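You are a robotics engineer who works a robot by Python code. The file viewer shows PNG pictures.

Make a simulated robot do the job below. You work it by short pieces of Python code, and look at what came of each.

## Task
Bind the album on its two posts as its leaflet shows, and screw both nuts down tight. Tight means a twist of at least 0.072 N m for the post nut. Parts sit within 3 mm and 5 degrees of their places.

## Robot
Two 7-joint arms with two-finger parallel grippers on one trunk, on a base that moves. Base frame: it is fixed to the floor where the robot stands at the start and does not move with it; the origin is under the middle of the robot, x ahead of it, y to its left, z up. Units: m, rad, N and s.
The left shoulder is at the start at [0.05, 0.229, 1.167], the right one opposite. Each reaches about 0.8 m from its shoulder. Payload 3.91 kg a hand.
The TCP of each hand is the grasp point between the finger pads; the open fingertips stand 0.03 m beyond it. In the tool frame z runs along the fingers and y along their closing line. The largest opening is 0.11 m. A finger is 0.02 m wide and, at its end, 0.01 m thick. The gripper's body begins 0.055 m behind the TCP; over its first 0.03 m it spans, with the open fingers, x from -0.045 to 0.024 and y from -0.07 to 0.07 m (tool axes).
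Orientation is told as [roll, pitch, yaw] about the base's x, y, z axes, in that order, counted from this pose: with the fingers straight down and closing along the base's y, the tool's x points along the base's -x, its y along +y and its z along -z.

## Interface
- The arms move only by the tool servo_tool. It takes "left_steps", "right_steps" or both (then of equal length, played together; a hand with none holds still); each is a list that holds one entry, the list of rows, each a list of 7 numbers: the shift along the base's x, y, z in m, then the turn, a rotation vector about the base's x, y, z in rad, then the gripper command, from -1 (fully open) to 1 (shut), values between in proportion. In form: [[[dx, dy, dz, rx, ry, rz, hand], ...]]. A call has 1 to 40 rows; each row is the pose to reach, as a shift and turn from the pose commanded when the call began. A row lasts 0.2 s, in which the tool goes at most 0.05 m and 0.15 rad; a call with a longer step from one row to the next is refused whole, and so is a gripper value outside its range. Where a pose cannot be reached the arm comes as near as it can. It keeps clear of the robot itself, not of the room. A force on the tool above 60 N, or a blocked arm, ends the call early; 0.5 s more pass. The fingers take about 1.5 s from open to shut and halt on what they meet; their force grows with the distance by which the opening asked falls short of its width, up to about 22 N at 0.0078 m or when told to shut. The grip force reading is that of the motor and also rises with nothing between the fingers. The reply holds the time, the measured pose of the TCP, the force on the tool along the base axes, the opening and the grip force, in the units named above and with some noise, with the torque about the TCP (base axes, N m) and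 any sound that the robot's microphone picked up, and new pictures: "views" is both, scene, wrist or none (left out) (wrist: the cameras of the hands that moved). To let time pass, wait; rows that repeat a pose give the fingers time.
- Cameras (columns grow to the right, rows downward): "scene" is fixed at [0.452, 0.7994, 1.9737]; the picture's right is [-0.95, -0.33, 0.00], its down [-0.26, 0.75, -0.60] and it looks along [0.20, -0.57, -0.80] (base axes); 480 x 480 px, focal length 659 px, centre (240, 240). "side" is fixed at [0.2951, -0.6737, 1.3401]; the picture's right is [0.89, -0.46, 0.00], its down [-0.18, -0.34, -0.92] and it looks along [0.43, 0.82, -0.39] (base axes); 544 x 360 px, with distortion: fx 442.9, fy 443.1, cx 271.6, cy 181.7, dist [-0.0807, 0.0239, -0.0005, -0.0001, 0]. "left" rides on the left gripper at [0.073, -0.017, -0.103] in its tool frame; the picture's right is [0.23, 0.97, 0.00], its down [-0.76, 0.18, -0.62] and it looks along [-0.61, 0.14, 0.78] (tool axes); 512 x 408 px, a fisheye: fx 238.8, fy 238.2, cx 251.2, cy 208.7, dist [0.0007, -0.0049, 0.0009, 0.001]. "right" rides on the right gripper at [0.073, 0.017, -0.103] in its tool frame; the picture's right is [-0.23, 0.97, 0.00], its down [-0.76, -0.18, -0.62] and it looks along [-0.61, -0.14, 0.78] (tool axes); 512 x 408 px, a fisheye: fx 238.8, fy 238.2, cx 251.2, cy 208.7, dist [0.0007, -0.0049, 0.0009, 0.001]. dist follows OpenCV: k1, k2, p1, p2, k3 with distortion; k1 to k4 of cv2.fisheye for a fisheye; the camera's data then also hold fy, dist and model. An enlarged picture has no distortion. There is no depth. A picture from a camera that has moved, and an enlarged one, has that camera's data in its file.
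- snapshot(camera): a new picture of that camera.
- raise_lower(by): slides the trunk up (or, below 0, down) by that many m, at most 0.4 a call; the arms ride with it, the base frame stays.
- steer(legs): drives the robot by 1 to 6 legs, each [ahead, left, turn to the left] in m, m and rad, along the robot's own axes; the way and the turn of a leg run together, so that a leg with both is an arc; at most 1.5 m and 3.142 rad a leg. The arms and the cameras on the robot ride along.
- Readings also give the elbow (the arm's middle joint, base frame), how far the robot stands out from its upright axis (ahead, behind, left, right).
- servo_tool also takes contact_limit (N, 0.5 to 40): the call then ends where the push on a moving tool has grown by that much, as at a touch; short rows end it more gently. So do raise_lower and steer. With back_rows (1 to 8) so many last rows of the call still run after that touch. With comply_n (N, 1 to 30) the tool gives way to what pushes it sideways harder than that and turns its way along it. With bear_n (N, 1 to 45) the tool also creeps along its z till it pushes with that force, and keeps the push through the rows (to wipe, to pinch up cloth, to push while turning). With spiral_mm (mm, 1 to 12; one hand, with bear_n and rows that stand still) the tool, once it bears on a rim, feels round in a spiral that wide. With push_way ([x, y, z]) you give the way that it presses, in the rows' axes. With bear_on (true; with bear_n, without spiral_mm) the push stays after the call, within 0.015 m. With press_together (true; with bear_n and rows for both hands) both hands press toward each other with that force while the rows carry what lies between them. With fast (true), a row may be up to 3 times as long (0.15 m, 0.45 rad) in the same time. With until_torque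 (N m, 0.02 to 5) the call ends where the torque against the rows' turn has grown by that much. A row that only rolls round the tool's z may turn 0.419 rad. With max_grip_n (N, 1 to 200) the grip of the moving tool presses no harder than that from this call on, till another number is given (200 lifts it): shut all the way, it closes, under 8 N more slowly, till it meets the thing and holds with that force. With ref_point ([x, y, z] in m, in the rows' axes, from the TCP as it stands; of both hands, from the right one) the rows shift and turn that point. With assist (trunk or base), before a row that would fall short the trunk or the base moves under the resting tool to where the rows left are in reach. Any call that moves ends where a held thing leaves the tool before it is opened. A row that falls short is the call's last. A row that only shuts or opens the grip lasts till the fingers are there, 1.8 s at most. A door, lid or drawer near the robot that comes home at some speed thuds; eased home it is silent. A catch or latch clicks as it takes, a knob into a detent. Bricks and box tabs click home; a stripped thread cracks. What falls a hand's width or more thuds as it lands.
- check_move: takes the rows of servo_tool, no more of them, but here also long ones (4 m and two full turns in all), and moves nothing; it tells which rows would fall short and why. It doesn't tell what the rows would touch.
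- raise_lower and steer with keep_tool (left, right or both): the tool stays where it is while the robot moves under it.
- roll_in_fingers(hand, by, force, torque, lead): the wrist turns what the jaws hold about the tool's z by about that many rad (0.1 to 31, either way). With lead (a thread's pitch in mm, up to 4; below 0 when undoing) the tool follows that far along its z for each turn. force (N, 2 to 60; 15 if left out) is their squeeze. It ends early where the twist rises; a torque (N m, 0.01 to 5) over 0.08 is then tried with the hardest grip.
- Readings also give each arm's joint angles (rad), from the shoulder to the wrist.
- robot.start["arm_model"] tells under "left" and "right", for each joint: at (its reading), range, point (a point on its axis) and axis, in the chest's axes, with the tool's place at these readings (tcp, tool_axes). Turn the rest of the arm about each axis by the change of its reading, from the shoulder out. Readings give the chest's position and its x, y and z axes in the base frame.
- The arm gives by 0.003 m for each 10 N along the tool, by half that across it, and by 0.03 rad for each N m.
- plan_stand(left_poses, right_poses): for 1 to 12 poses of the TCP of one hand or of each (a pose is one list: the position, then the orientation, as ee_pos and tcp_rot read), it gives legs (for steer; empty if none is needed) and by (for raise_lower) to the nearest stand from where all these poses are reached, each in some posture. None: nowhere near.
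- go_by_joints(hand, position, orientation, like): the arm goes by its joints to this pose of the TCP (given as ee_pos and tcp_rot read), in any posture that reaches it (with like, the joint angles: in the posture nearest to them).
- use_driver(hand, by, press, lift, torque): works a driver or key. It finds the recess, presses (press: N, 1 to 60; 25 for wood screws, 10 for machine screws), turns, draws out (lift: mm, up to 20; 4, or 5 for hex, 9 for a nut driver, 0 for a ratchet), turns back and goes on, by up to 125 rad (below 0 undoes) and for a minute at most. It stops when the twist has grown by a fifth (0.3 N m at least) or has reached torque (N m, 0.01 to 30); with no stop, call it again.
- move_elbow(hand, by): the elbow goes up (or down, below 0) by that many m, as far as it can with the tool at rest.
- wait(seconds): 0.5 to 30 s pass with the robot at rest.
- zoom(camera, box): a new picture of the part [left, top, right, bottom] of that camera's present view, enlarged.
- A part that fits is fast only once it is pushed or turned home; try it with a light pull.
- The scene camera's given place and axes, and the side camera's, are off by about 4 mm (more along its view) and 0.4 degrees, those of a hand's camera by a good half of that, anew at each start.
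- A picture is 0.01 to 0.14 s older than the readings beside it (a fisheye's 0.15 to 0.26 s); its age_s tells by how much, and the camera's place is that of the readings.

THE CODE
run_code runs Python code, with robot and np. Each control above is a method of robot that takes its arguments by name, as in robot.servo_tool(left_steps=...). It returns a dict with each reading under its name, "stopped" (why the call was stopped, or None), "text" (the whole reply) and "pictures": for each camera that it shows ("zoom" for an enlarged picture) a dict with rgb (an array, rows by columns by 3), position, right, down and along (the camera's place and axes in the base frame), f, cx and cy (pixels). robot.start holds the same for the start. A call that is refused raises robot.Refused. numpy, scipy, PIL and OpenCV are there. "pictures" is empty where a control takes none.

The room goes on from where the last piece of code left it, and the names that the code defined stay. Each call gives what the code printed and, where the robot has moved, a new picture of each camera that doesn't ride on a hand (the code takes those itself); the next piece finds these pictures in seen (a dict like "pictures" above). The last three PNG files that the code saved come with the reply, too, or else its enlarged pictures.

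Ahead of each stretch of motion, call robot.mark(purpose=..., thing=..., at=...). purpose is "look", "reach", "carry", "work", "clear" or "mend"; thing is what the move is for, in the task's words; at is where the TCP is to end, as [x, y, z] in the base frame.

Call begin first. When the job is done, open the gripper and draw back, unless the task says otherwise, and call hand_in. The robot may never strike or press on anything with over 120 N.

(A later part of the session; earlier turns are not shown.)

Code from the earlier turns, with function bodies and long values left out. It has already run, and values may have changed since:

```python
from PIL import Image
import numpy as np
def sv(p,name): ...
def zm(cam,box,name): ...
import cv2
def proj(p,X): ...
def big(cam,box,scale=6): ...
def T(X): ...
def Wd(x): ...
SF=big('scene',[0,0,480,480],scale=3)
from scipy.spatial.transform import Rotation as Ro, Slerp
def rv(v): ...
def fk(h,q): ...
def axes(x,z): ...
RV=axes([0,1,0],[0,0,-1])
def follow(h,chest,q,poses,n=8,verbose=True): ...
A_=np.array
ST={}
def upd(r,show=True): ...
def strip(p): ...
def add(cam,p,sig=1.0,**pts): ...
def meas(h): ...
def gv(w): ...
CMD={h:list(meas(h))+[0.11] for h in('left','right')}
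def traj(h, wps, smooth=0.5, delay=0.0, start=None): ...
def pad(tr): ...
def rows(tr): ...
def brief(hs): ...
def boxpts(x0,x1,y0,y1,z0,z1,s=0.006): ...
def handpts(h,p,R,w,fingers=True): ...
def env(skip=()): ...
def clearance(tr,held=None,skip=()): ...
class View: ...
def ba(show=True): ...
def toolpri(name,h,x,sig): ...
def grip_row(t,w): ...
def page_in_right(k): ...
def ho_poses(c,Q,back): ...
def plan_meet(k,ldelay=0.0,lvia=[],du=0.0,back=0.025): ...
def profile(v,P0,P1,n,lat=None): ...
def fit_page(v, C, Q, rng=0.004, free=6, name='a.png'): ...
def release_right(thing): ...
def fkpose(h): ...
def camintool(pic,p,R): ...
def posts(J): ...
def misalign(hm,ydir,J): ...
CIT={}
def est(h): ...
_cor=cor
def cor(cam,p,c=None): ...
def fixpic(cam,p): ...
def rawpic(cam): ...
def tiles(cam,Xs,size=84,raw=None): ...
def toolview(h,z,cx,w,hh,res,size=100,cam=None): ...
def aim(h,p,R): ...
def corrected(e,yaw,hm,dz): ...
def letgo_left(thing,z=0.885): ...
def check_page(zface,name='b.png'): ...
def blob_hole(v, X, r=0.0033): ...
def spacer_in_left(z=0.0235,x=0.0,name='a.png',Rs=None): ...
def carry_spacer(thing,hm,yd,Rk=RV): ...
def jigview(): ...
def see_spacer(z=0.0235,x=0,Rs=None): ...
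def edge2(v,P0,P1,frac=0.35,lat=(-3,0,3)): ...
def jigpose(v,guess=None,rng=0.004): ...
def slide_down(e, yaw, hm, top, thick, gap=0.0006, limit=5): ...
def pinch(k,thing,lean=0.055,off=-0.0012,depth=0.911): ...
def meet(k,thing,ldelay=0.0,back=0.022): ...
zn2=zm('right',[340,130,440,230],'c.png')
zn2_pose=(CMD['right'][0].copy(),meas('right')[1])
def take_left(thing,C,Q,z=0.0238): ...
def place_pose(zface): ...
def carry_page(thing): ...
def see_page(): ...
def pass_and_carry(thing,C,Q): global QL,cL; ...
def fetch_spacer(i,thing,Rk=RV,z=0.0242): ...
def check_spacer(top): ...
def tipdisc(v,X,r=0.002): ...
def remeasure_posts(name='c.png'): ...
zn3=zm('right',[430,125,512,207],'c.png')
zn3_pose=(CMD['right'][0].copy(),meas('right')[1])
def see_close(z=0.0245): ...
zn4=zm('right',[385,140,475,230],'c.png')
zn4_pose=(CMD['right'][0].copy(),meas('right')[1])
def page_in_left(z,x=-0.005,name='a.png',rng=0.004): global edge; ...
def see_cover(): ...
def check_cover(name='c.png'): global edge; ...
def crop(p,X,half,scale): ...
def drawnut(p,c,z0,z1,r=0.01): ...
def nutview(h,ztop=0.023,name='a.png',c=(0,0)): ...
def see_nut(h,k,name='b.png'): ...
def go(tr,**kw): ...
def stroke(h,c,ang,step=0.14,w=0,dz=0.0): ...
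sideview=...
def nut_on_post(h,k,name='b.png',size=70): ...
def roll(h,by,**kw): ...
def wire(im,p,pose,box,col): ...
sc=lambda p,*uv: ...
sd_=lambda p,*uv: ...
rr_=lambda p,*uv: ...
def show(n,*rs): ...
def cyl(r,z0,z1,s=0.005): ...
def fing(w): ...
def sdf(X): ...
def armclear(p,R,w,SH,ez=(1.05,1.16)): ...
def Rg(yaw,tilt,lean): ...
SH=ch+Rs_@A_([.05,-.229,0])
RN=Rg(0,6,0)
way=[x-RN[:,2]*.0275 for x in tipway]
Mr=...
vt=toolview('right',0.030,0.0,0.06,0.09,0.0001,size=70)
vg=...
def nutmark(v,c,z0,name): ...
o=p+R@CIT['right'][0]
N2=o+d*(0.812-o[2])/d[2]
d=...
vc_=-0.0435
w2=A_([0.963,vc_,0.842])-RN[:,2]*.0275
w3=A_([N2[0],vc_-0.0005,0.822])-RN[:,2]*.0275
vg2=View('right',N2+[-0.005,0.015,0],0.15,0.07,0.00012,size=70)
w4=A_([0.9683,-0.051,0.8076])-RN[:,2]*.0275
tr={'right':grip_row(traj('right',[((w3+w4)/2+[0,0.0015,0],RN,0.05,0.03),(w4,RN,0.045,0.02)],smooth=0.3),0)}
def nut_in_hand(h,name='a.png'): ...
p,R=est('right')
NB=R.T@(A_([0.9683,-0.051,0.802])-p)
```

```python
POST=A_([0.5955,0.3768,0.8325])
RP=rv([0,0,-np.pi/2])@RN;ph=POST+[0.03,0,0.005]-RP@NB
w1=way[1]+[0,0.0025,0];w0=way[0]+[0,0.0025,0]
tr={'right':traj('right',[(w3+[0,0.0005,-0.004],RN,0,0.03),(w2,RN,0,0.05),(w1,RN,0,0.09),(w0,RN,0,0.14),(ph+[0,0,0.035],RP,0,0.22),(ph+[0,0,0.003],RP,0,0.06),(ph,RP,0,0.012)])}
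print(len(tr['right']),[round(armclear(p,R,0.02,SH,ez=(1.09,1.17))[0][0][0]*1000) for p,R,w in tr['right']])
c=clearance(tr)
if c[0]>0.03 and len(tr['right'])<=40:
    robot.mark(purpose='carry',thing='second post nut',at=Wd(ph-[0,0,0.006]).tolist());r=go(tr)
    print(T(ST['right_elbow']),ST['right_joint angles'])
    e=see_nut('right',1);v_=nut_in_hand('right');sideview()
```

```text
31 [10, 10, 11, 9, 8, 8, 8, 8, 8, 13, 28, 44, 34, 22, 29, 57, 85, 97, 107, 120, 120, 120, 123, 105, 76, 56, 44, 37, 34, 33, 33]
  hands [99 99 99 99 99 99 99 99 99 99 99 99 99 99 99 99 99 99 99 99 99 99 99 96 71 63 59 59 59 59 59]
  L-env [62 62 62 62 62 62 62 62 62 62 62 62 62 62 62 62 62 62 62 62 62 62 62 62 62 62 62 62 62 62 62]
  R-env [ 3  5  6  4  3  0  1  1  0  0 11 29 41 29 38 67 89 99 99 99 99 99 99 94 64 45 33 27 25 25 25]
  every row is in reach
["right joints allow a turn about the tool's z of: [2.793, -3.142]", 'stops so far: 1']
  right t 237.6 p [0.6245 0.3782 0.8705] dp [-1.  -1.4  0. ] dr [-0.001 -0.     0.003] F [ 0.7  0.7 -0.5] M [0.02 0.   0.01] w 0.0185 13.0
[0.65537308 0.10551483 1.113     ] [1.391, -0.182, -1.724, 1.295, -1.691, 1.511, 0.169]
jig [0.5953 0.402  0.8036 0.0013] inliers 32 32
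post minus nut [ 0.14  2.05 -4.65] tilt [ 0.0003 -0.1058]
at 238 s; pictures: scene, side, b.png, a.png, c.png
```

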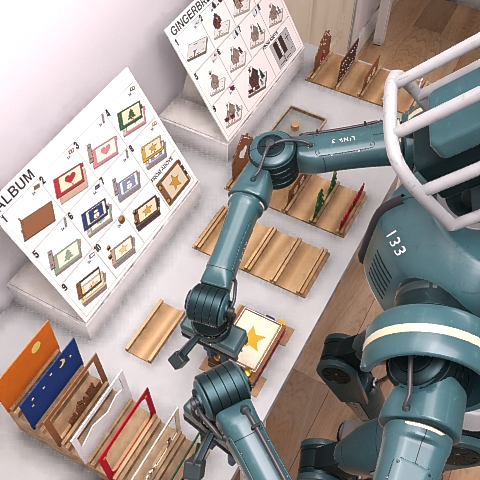

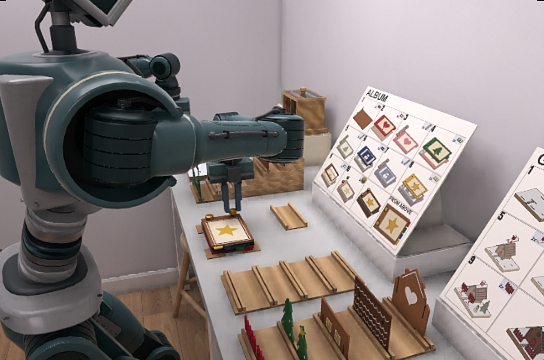

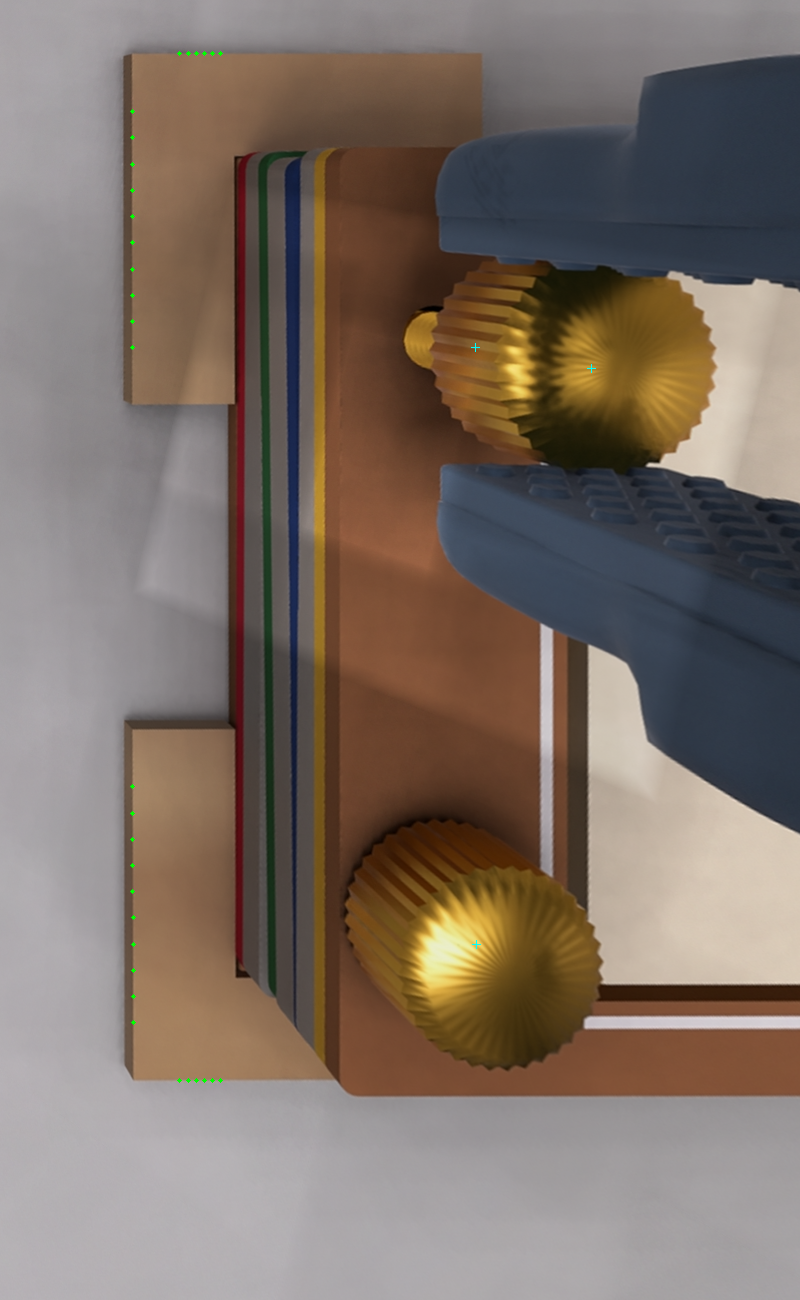

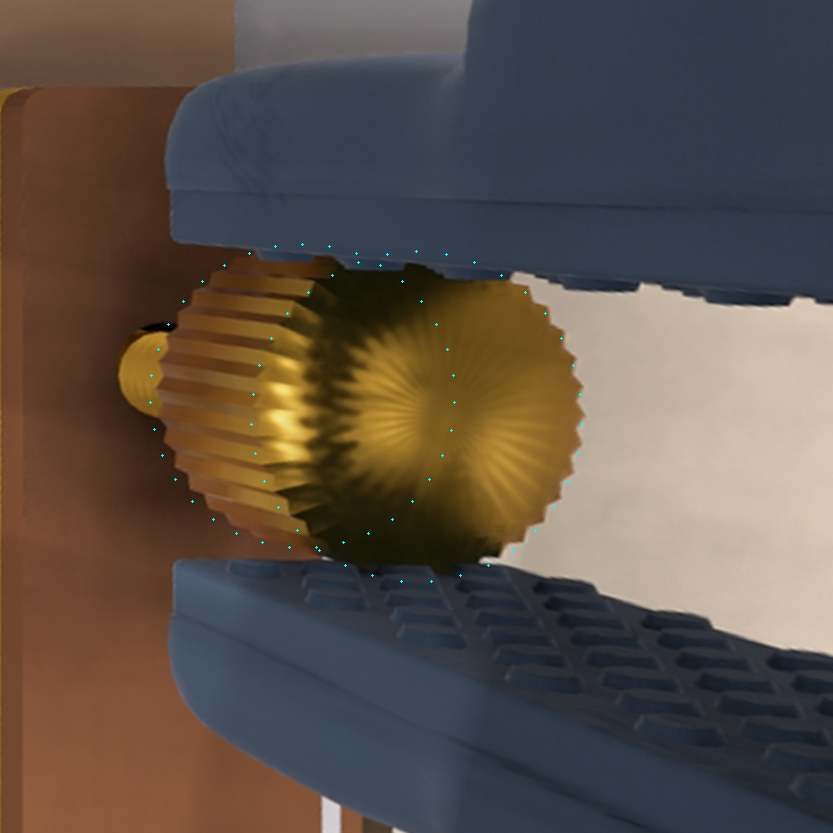

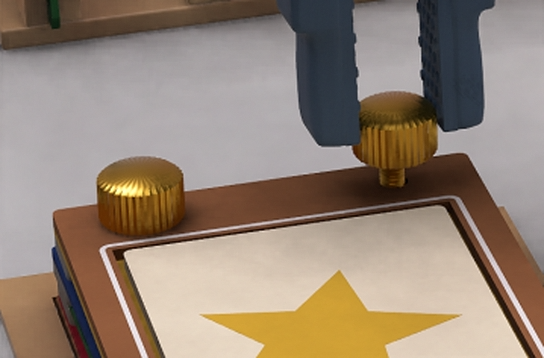

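```python
POST=A_([0.5956,0.3788,0.8328])
p=CMD['right'][0];p1=p+[0.0001,0.0021,-0.0022]
r=go({'right':traj('right',[(p1,RP,0,0.008),(p1-[0,0,0.0065],RP,0,0.006)],smooth=0.1)},contact_limit=3)
e=see_nut('right',1);sideview('a.png')
if np.abs(e[:2]).max()<0.0007 and e[2]>0.0003:
    p,R,_=CMD['right'];AXB=p+R@NB
    tr={'right':stroke('right',AXB,2.5)}
    if clearance(tr).min()>0.012:
        robot.mark(purpose='work',thing='second post nut',at=Wd(AXB+[0,0,0.028]).tolist())
        r=go(tr,bear_n=3,until_torque=0.15,push_way=[0,0,-1]);sideview();print(AXB)
```

```text
["right joints allow a turn about the tool's z of: [2.793, -3.142]", 'stops so far: 1', "stopped in row 7 (right hand): the force on the tool changed by as much as was asked; the commanded pose now lies on the row's line, as far along as the tool got"]
  right t 239.6 p [0.6247 0.3811 0.8657] dp [-0.9 -0.5 -0. ] dr [0.001 0.    0.003] F [ 0.4 -1.2  0.1] M [-0.02  0.05 -0.02] w 0.0187 13.3
jig [0.5954 0.4018 0.805  0.0012] inliers 32 32
post minus nut [ 0.18 -0.4   1.55] tilt [ 0.0003 -0.1038]
  hands [56 58 64 72 82 89 94 96 95 91 88 88 89 93 97 99 99 99]
  L-env [62 62 62 62 62 62 62 62 62 62 62 62 62 62 62 62 62 62]
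  R-env [27 29 31 42 51 59 67 66 69 72 73 72 67 65 66 70 71 73]
  every row is in reach
["right joints allow a turn about the tool's z of: [0.349, -5.585]", 'stops so far: 1']
  right t 244.0 p [0.6254 0.3738 0.8646] dp [-1.9 -2.8  0. ] dr [ 0.     0.002 -0.   ] F [ 0.1 -2.7  0.1] M [-0.12  0.05  0.01] w 0.0176 13.0
[0.6256   0.3789   0.832765]
at 244 s; pictures: scene, side, b.png, a.png, c.png
```

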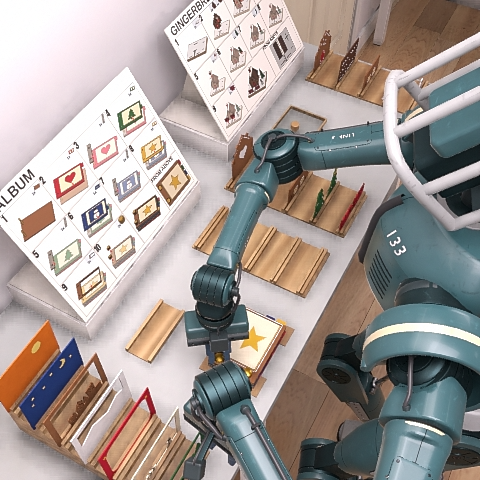

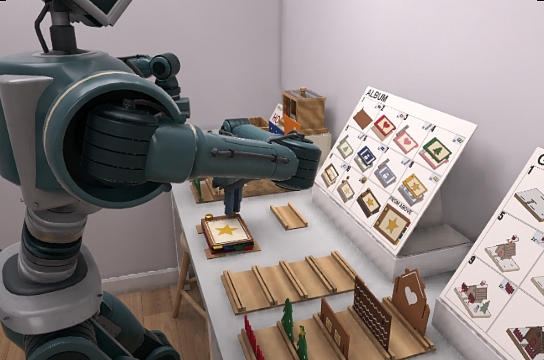

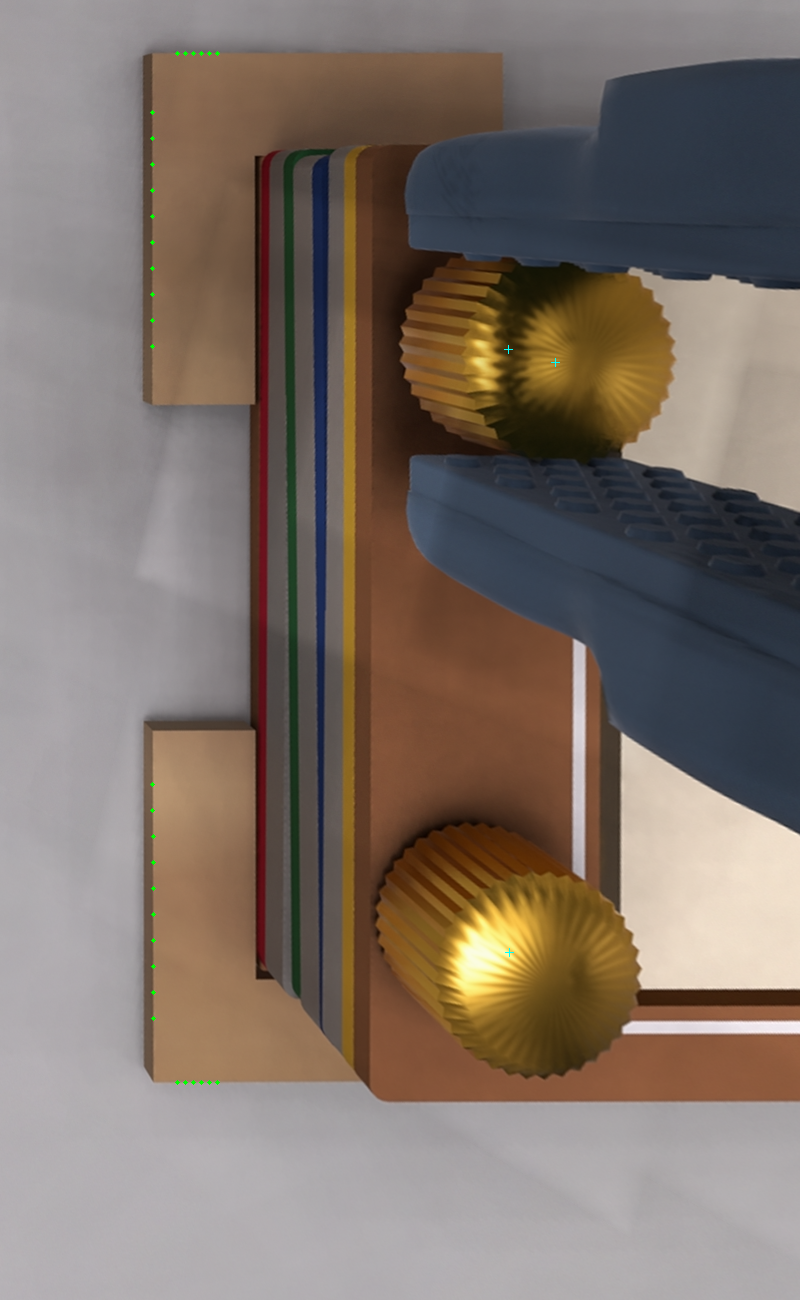

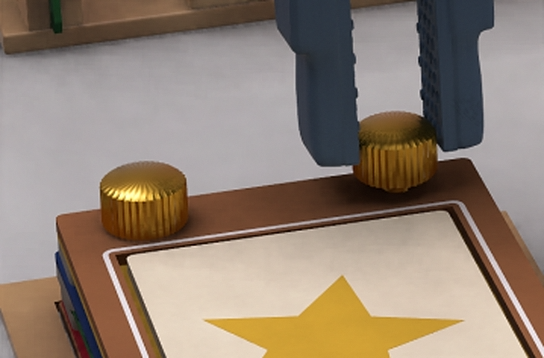

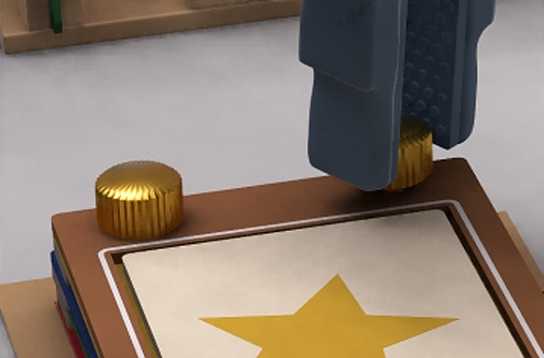

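```python
CIT['right'][0]=CIT['right'][0]+[-0.0011,0,0];POST=A_([0.5952,0.3777,0.8335])
p,R,_=CMD['right'];tip0=p+R[:,2]*0.028+[-0.0005,-0.0012,0.0004];pc=A_([0.6252,0.3777,0.8645]);tip1=pc-[0,0,0.028]
t=[(tip0-R[:,2]*0.028,R,0.029)]
for s in np.arange(1,5)/4:
    Rk=rv([0,0,-2.5+0.55*s])@rv([0,0,-np.pi/2])@Rg(0,6*(1-s),0);t.append((tip0+(tip1-tip0)*s-Rk[:,2]*0.028,Rk,0.029))
t+=[(pc,rv([0,0,a])@RV,0.029) for a in(-1.6,-1.2,-0.8,-0.4,-0.1,0)]
r=go({'right':t})
nut_on_post('right',1);sideview();print(T(ST['right_elbow']),ST['right_joint angles'])
print(clearance({'right':[(pc,rv([0,0,a])@RV,0.03) for a in np.linspace(-2.4,2.4,13)]}))
```

```text
["right joints allow a turn about the tool's z of: [2.793, -3.142]", 'stops so far: 1']
  right t 246.6 p [0.6246 0.377  0.8636] dp [-0.6 -0.7 -0.9] dr [-0.002 -0.003  0.005] F [-1.1 -0.1 -0.4] M [0.01 0.01 0.02] w 0.0286 0.0
jig [0.5952 0.3999 0.8054 0.0299] inliers 32 32
post in tool [-0.13  0.92 29.83]
[0.66605707 0.08347595 1.1132    ] [1.407, -0.115, -1.759, 1.398, -1.709, 1.382, 0.208]
  hands [90 77 82 96 88 77 75 55 51 71 84 97 86]
  L-env [62 62 62 62 62 62 62 62 62 62 62 62 62]
  R-env [68 62 74 71 69 44 36 37 57 72 74 66 65]
  every row is in reach
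[0.05117859 0.06286565 0.03641675]
at 247 s; pictures: scene, side, b.png, c.png
```

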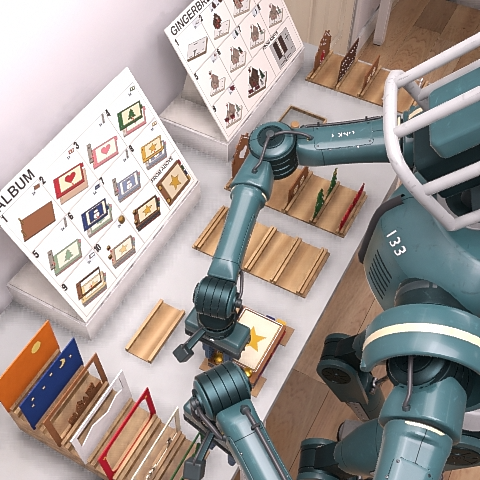

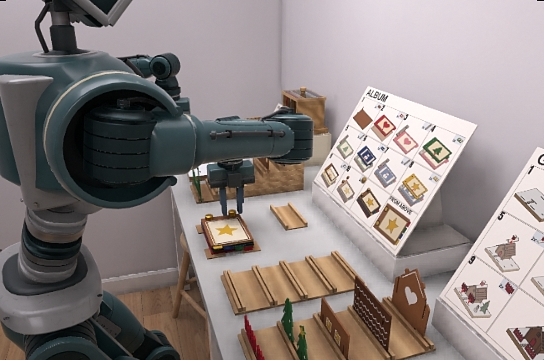

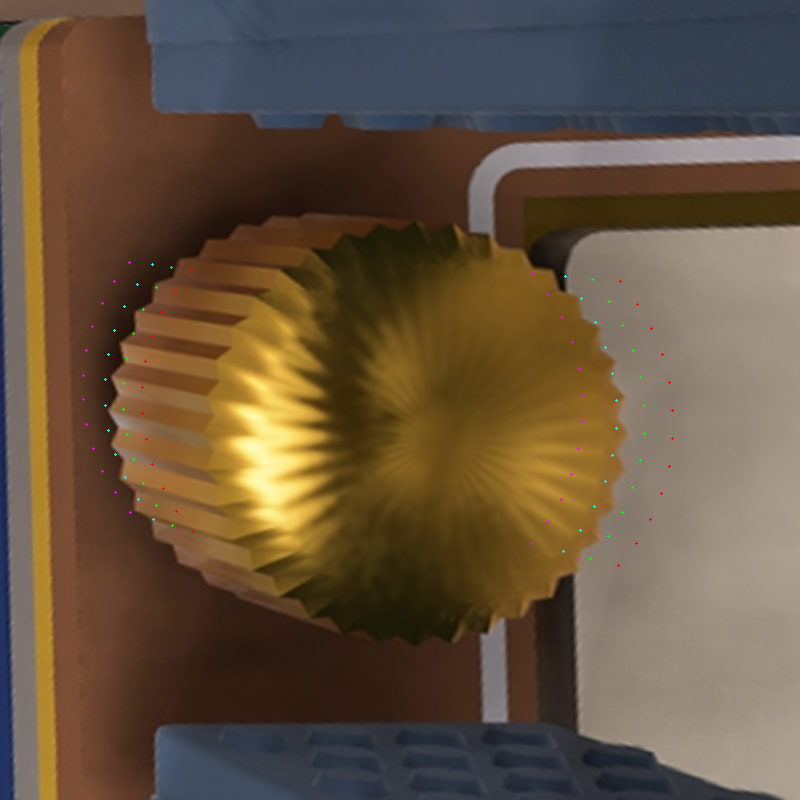

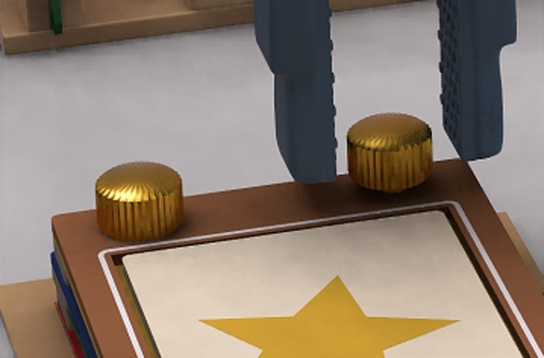

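```python
r=roll('right',30,force=15,torque=0.12,lead=0.75)
sideview('c.png');print('elbow',T(ST['right_elbow']))
try: nut_on_post('right',1)
except Exception as ex: print(ex)
sv(rawpic('right'),'a.png')
```

```text
['stops so far: 1', 'fingers rolled: 23.126', 'strokes: 11', 'stopped: the twist at the wrist rose to the torque asked for']
  right t 305.6 p [0.6247 0.3774 0.8577] dp [-0.5 -0.3  0. ] dr [-0.014  0.001 -0.   ] F [0.3 0.1 0.4] M [-0.    0.01 -0.01] w 0.0295 0.1
yaw -0.19038021713070985
elbow [0.66702445 0.08738928 1.1111    ]
jig [ 0.5952  0.4012  0.8037 -0.0016] inliers 32 32
post in tool [ 0.55  0.24 24.65]
at 306 s; pictures: scene, side, c.png, b.png, a.png
```

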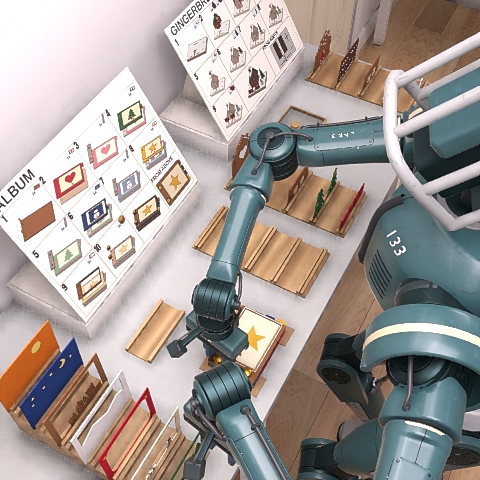

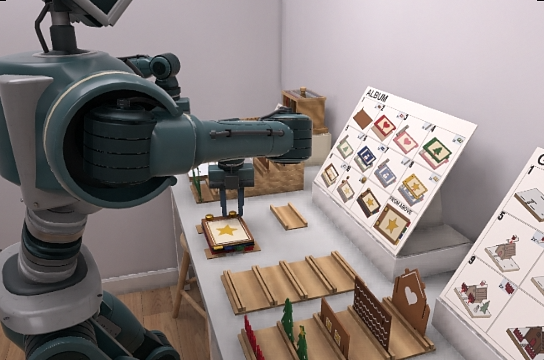

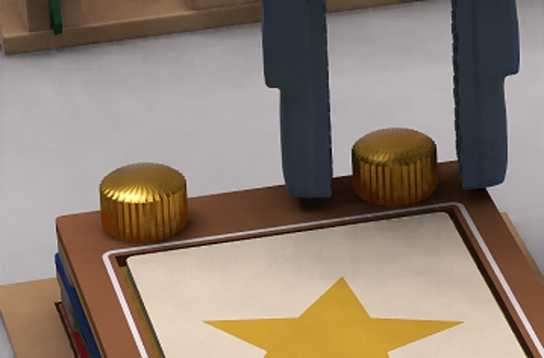

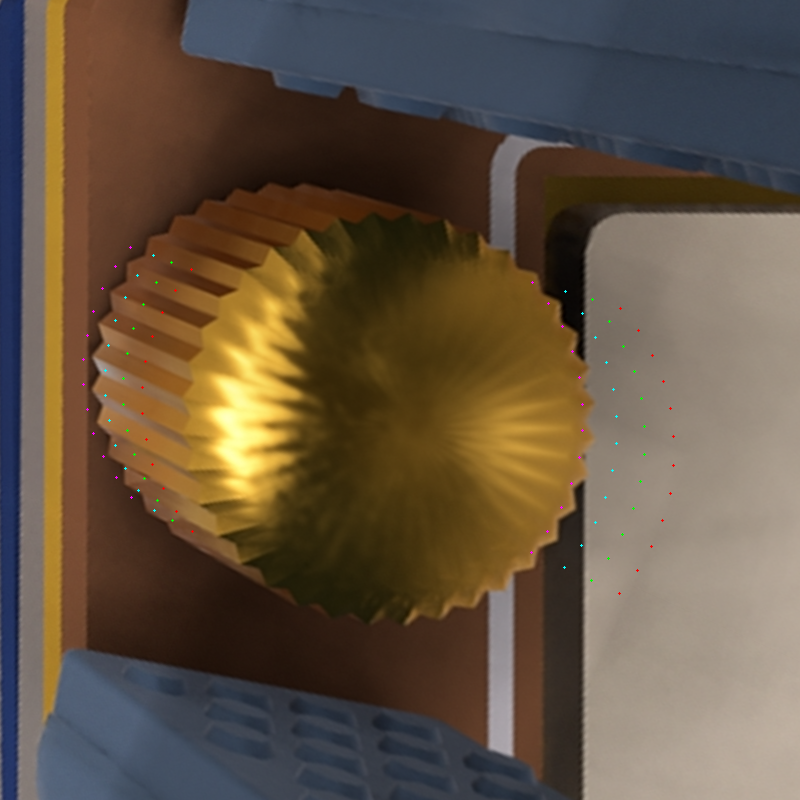

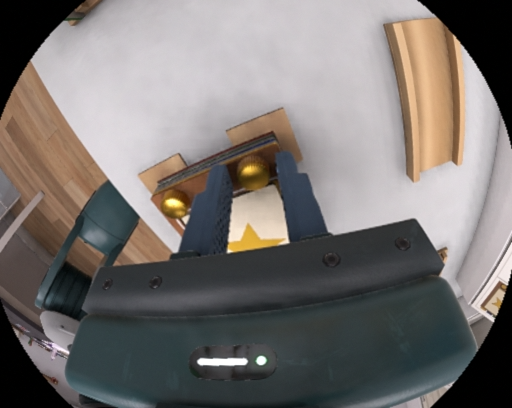

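```python
p,R,w=CMD['right'];pk=A_([0.63,0.27,1.0])
tr={'right':traj('right',[(p+[0,0,0.03],R,0.03,0.08),(pk,R,0.08,0.18)])}
if clearance(tr).min()>0.02:
    robot.mark(purpose='clear',thing='second post nut',at=Wd(pk).tolist());r=go(tr)
vf=View('right',[0.5955,0.318,0.827],0.2,0.15,0.0002,size=70).save('a.png')
q=proj(cor('side',rawpic('side')),Wd([0.5955,0.318,0.82]))[0]
f1=robot.zoom(camera='side',box=[float(q[0]-42),float(q[1]-28),float(q[0]+42),float(q[1]+28)])['pictures']['zoom']['rgb']
f2=sideview('c.png')['rgb'];hh=min(len(f1),len(f2));Image.fromarray(np.hstack([f1[:hh],f2[:hh]])).save('b.png')
SE=big('scene',[0,0,480,480],scale=3)
g=lambda im:cv2.cvtColor(im,cv2.COLOR_RGB2GRAY)
Image.fromarray(np.dstack([g(SF['rgb']),g(SE['rgb']),g(SE['rgb'])])).save('c.png')
```

```text
hands [78 78 84 91 99 99 99 99 99]
  L-env [62 62 62 62 62 62 62 62 62]
  R-env [41 43 55 79 99 99 99 99 99]
  every row is in reach
["right joints allow a turn about the tool's z of: [3.316, -3.491]", 'stops so far: 1']
  right t 307.9 p [0.6299 0.2673 1.0019] dp [-0.1 -2.7  1.9] dr [-0.01  -0.     0.001] F [-0.3 -0.2 -0.8] M [-0.    0.03  0.01] w 0.0806 0.0
at 308 s; pictures: scene, side, a.png, b.png, c.png
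```

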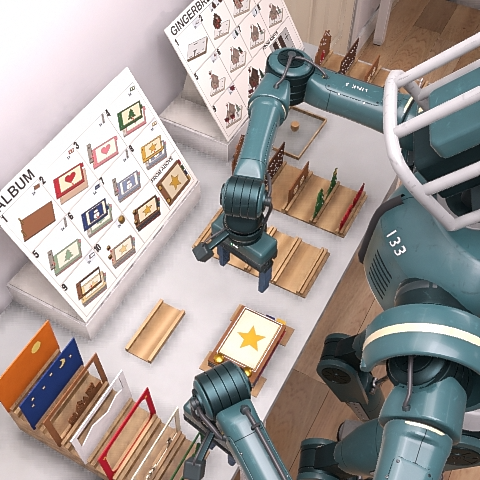

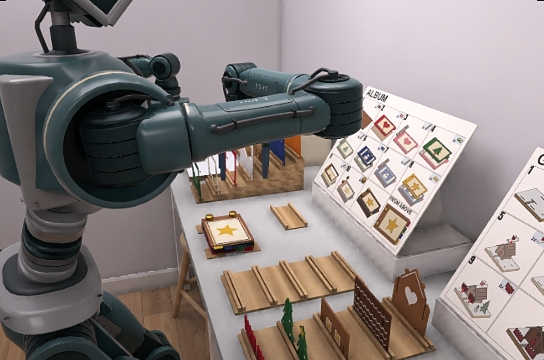

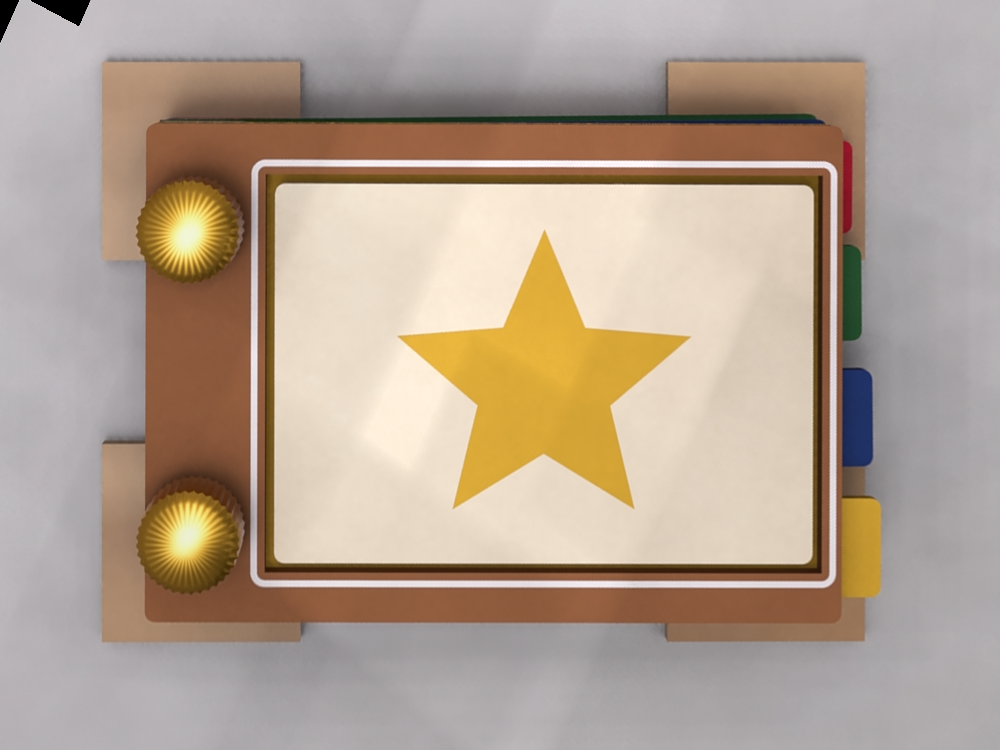

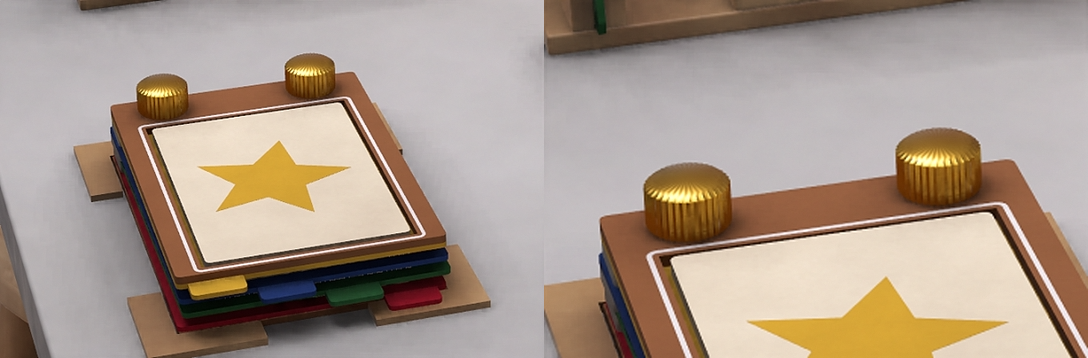

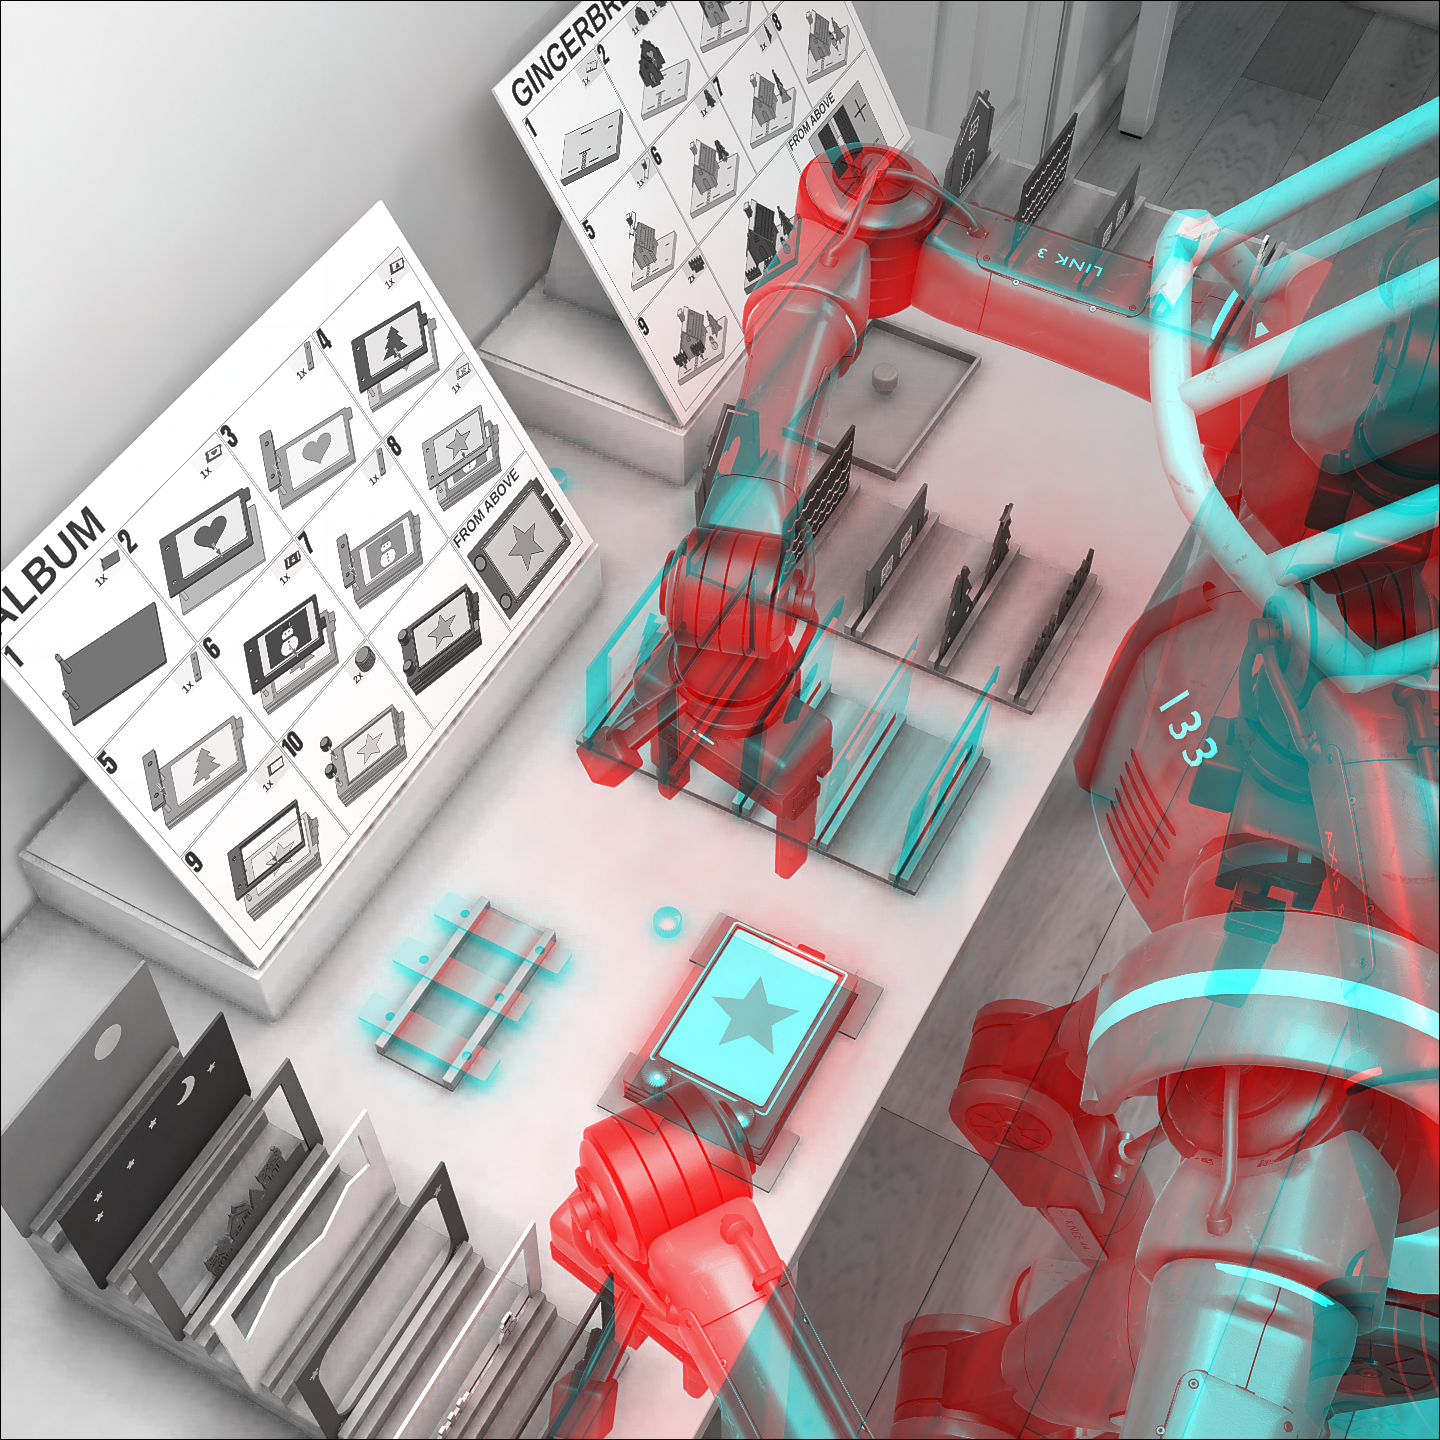

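Request:
hand_in()

```text
Handed in.
```

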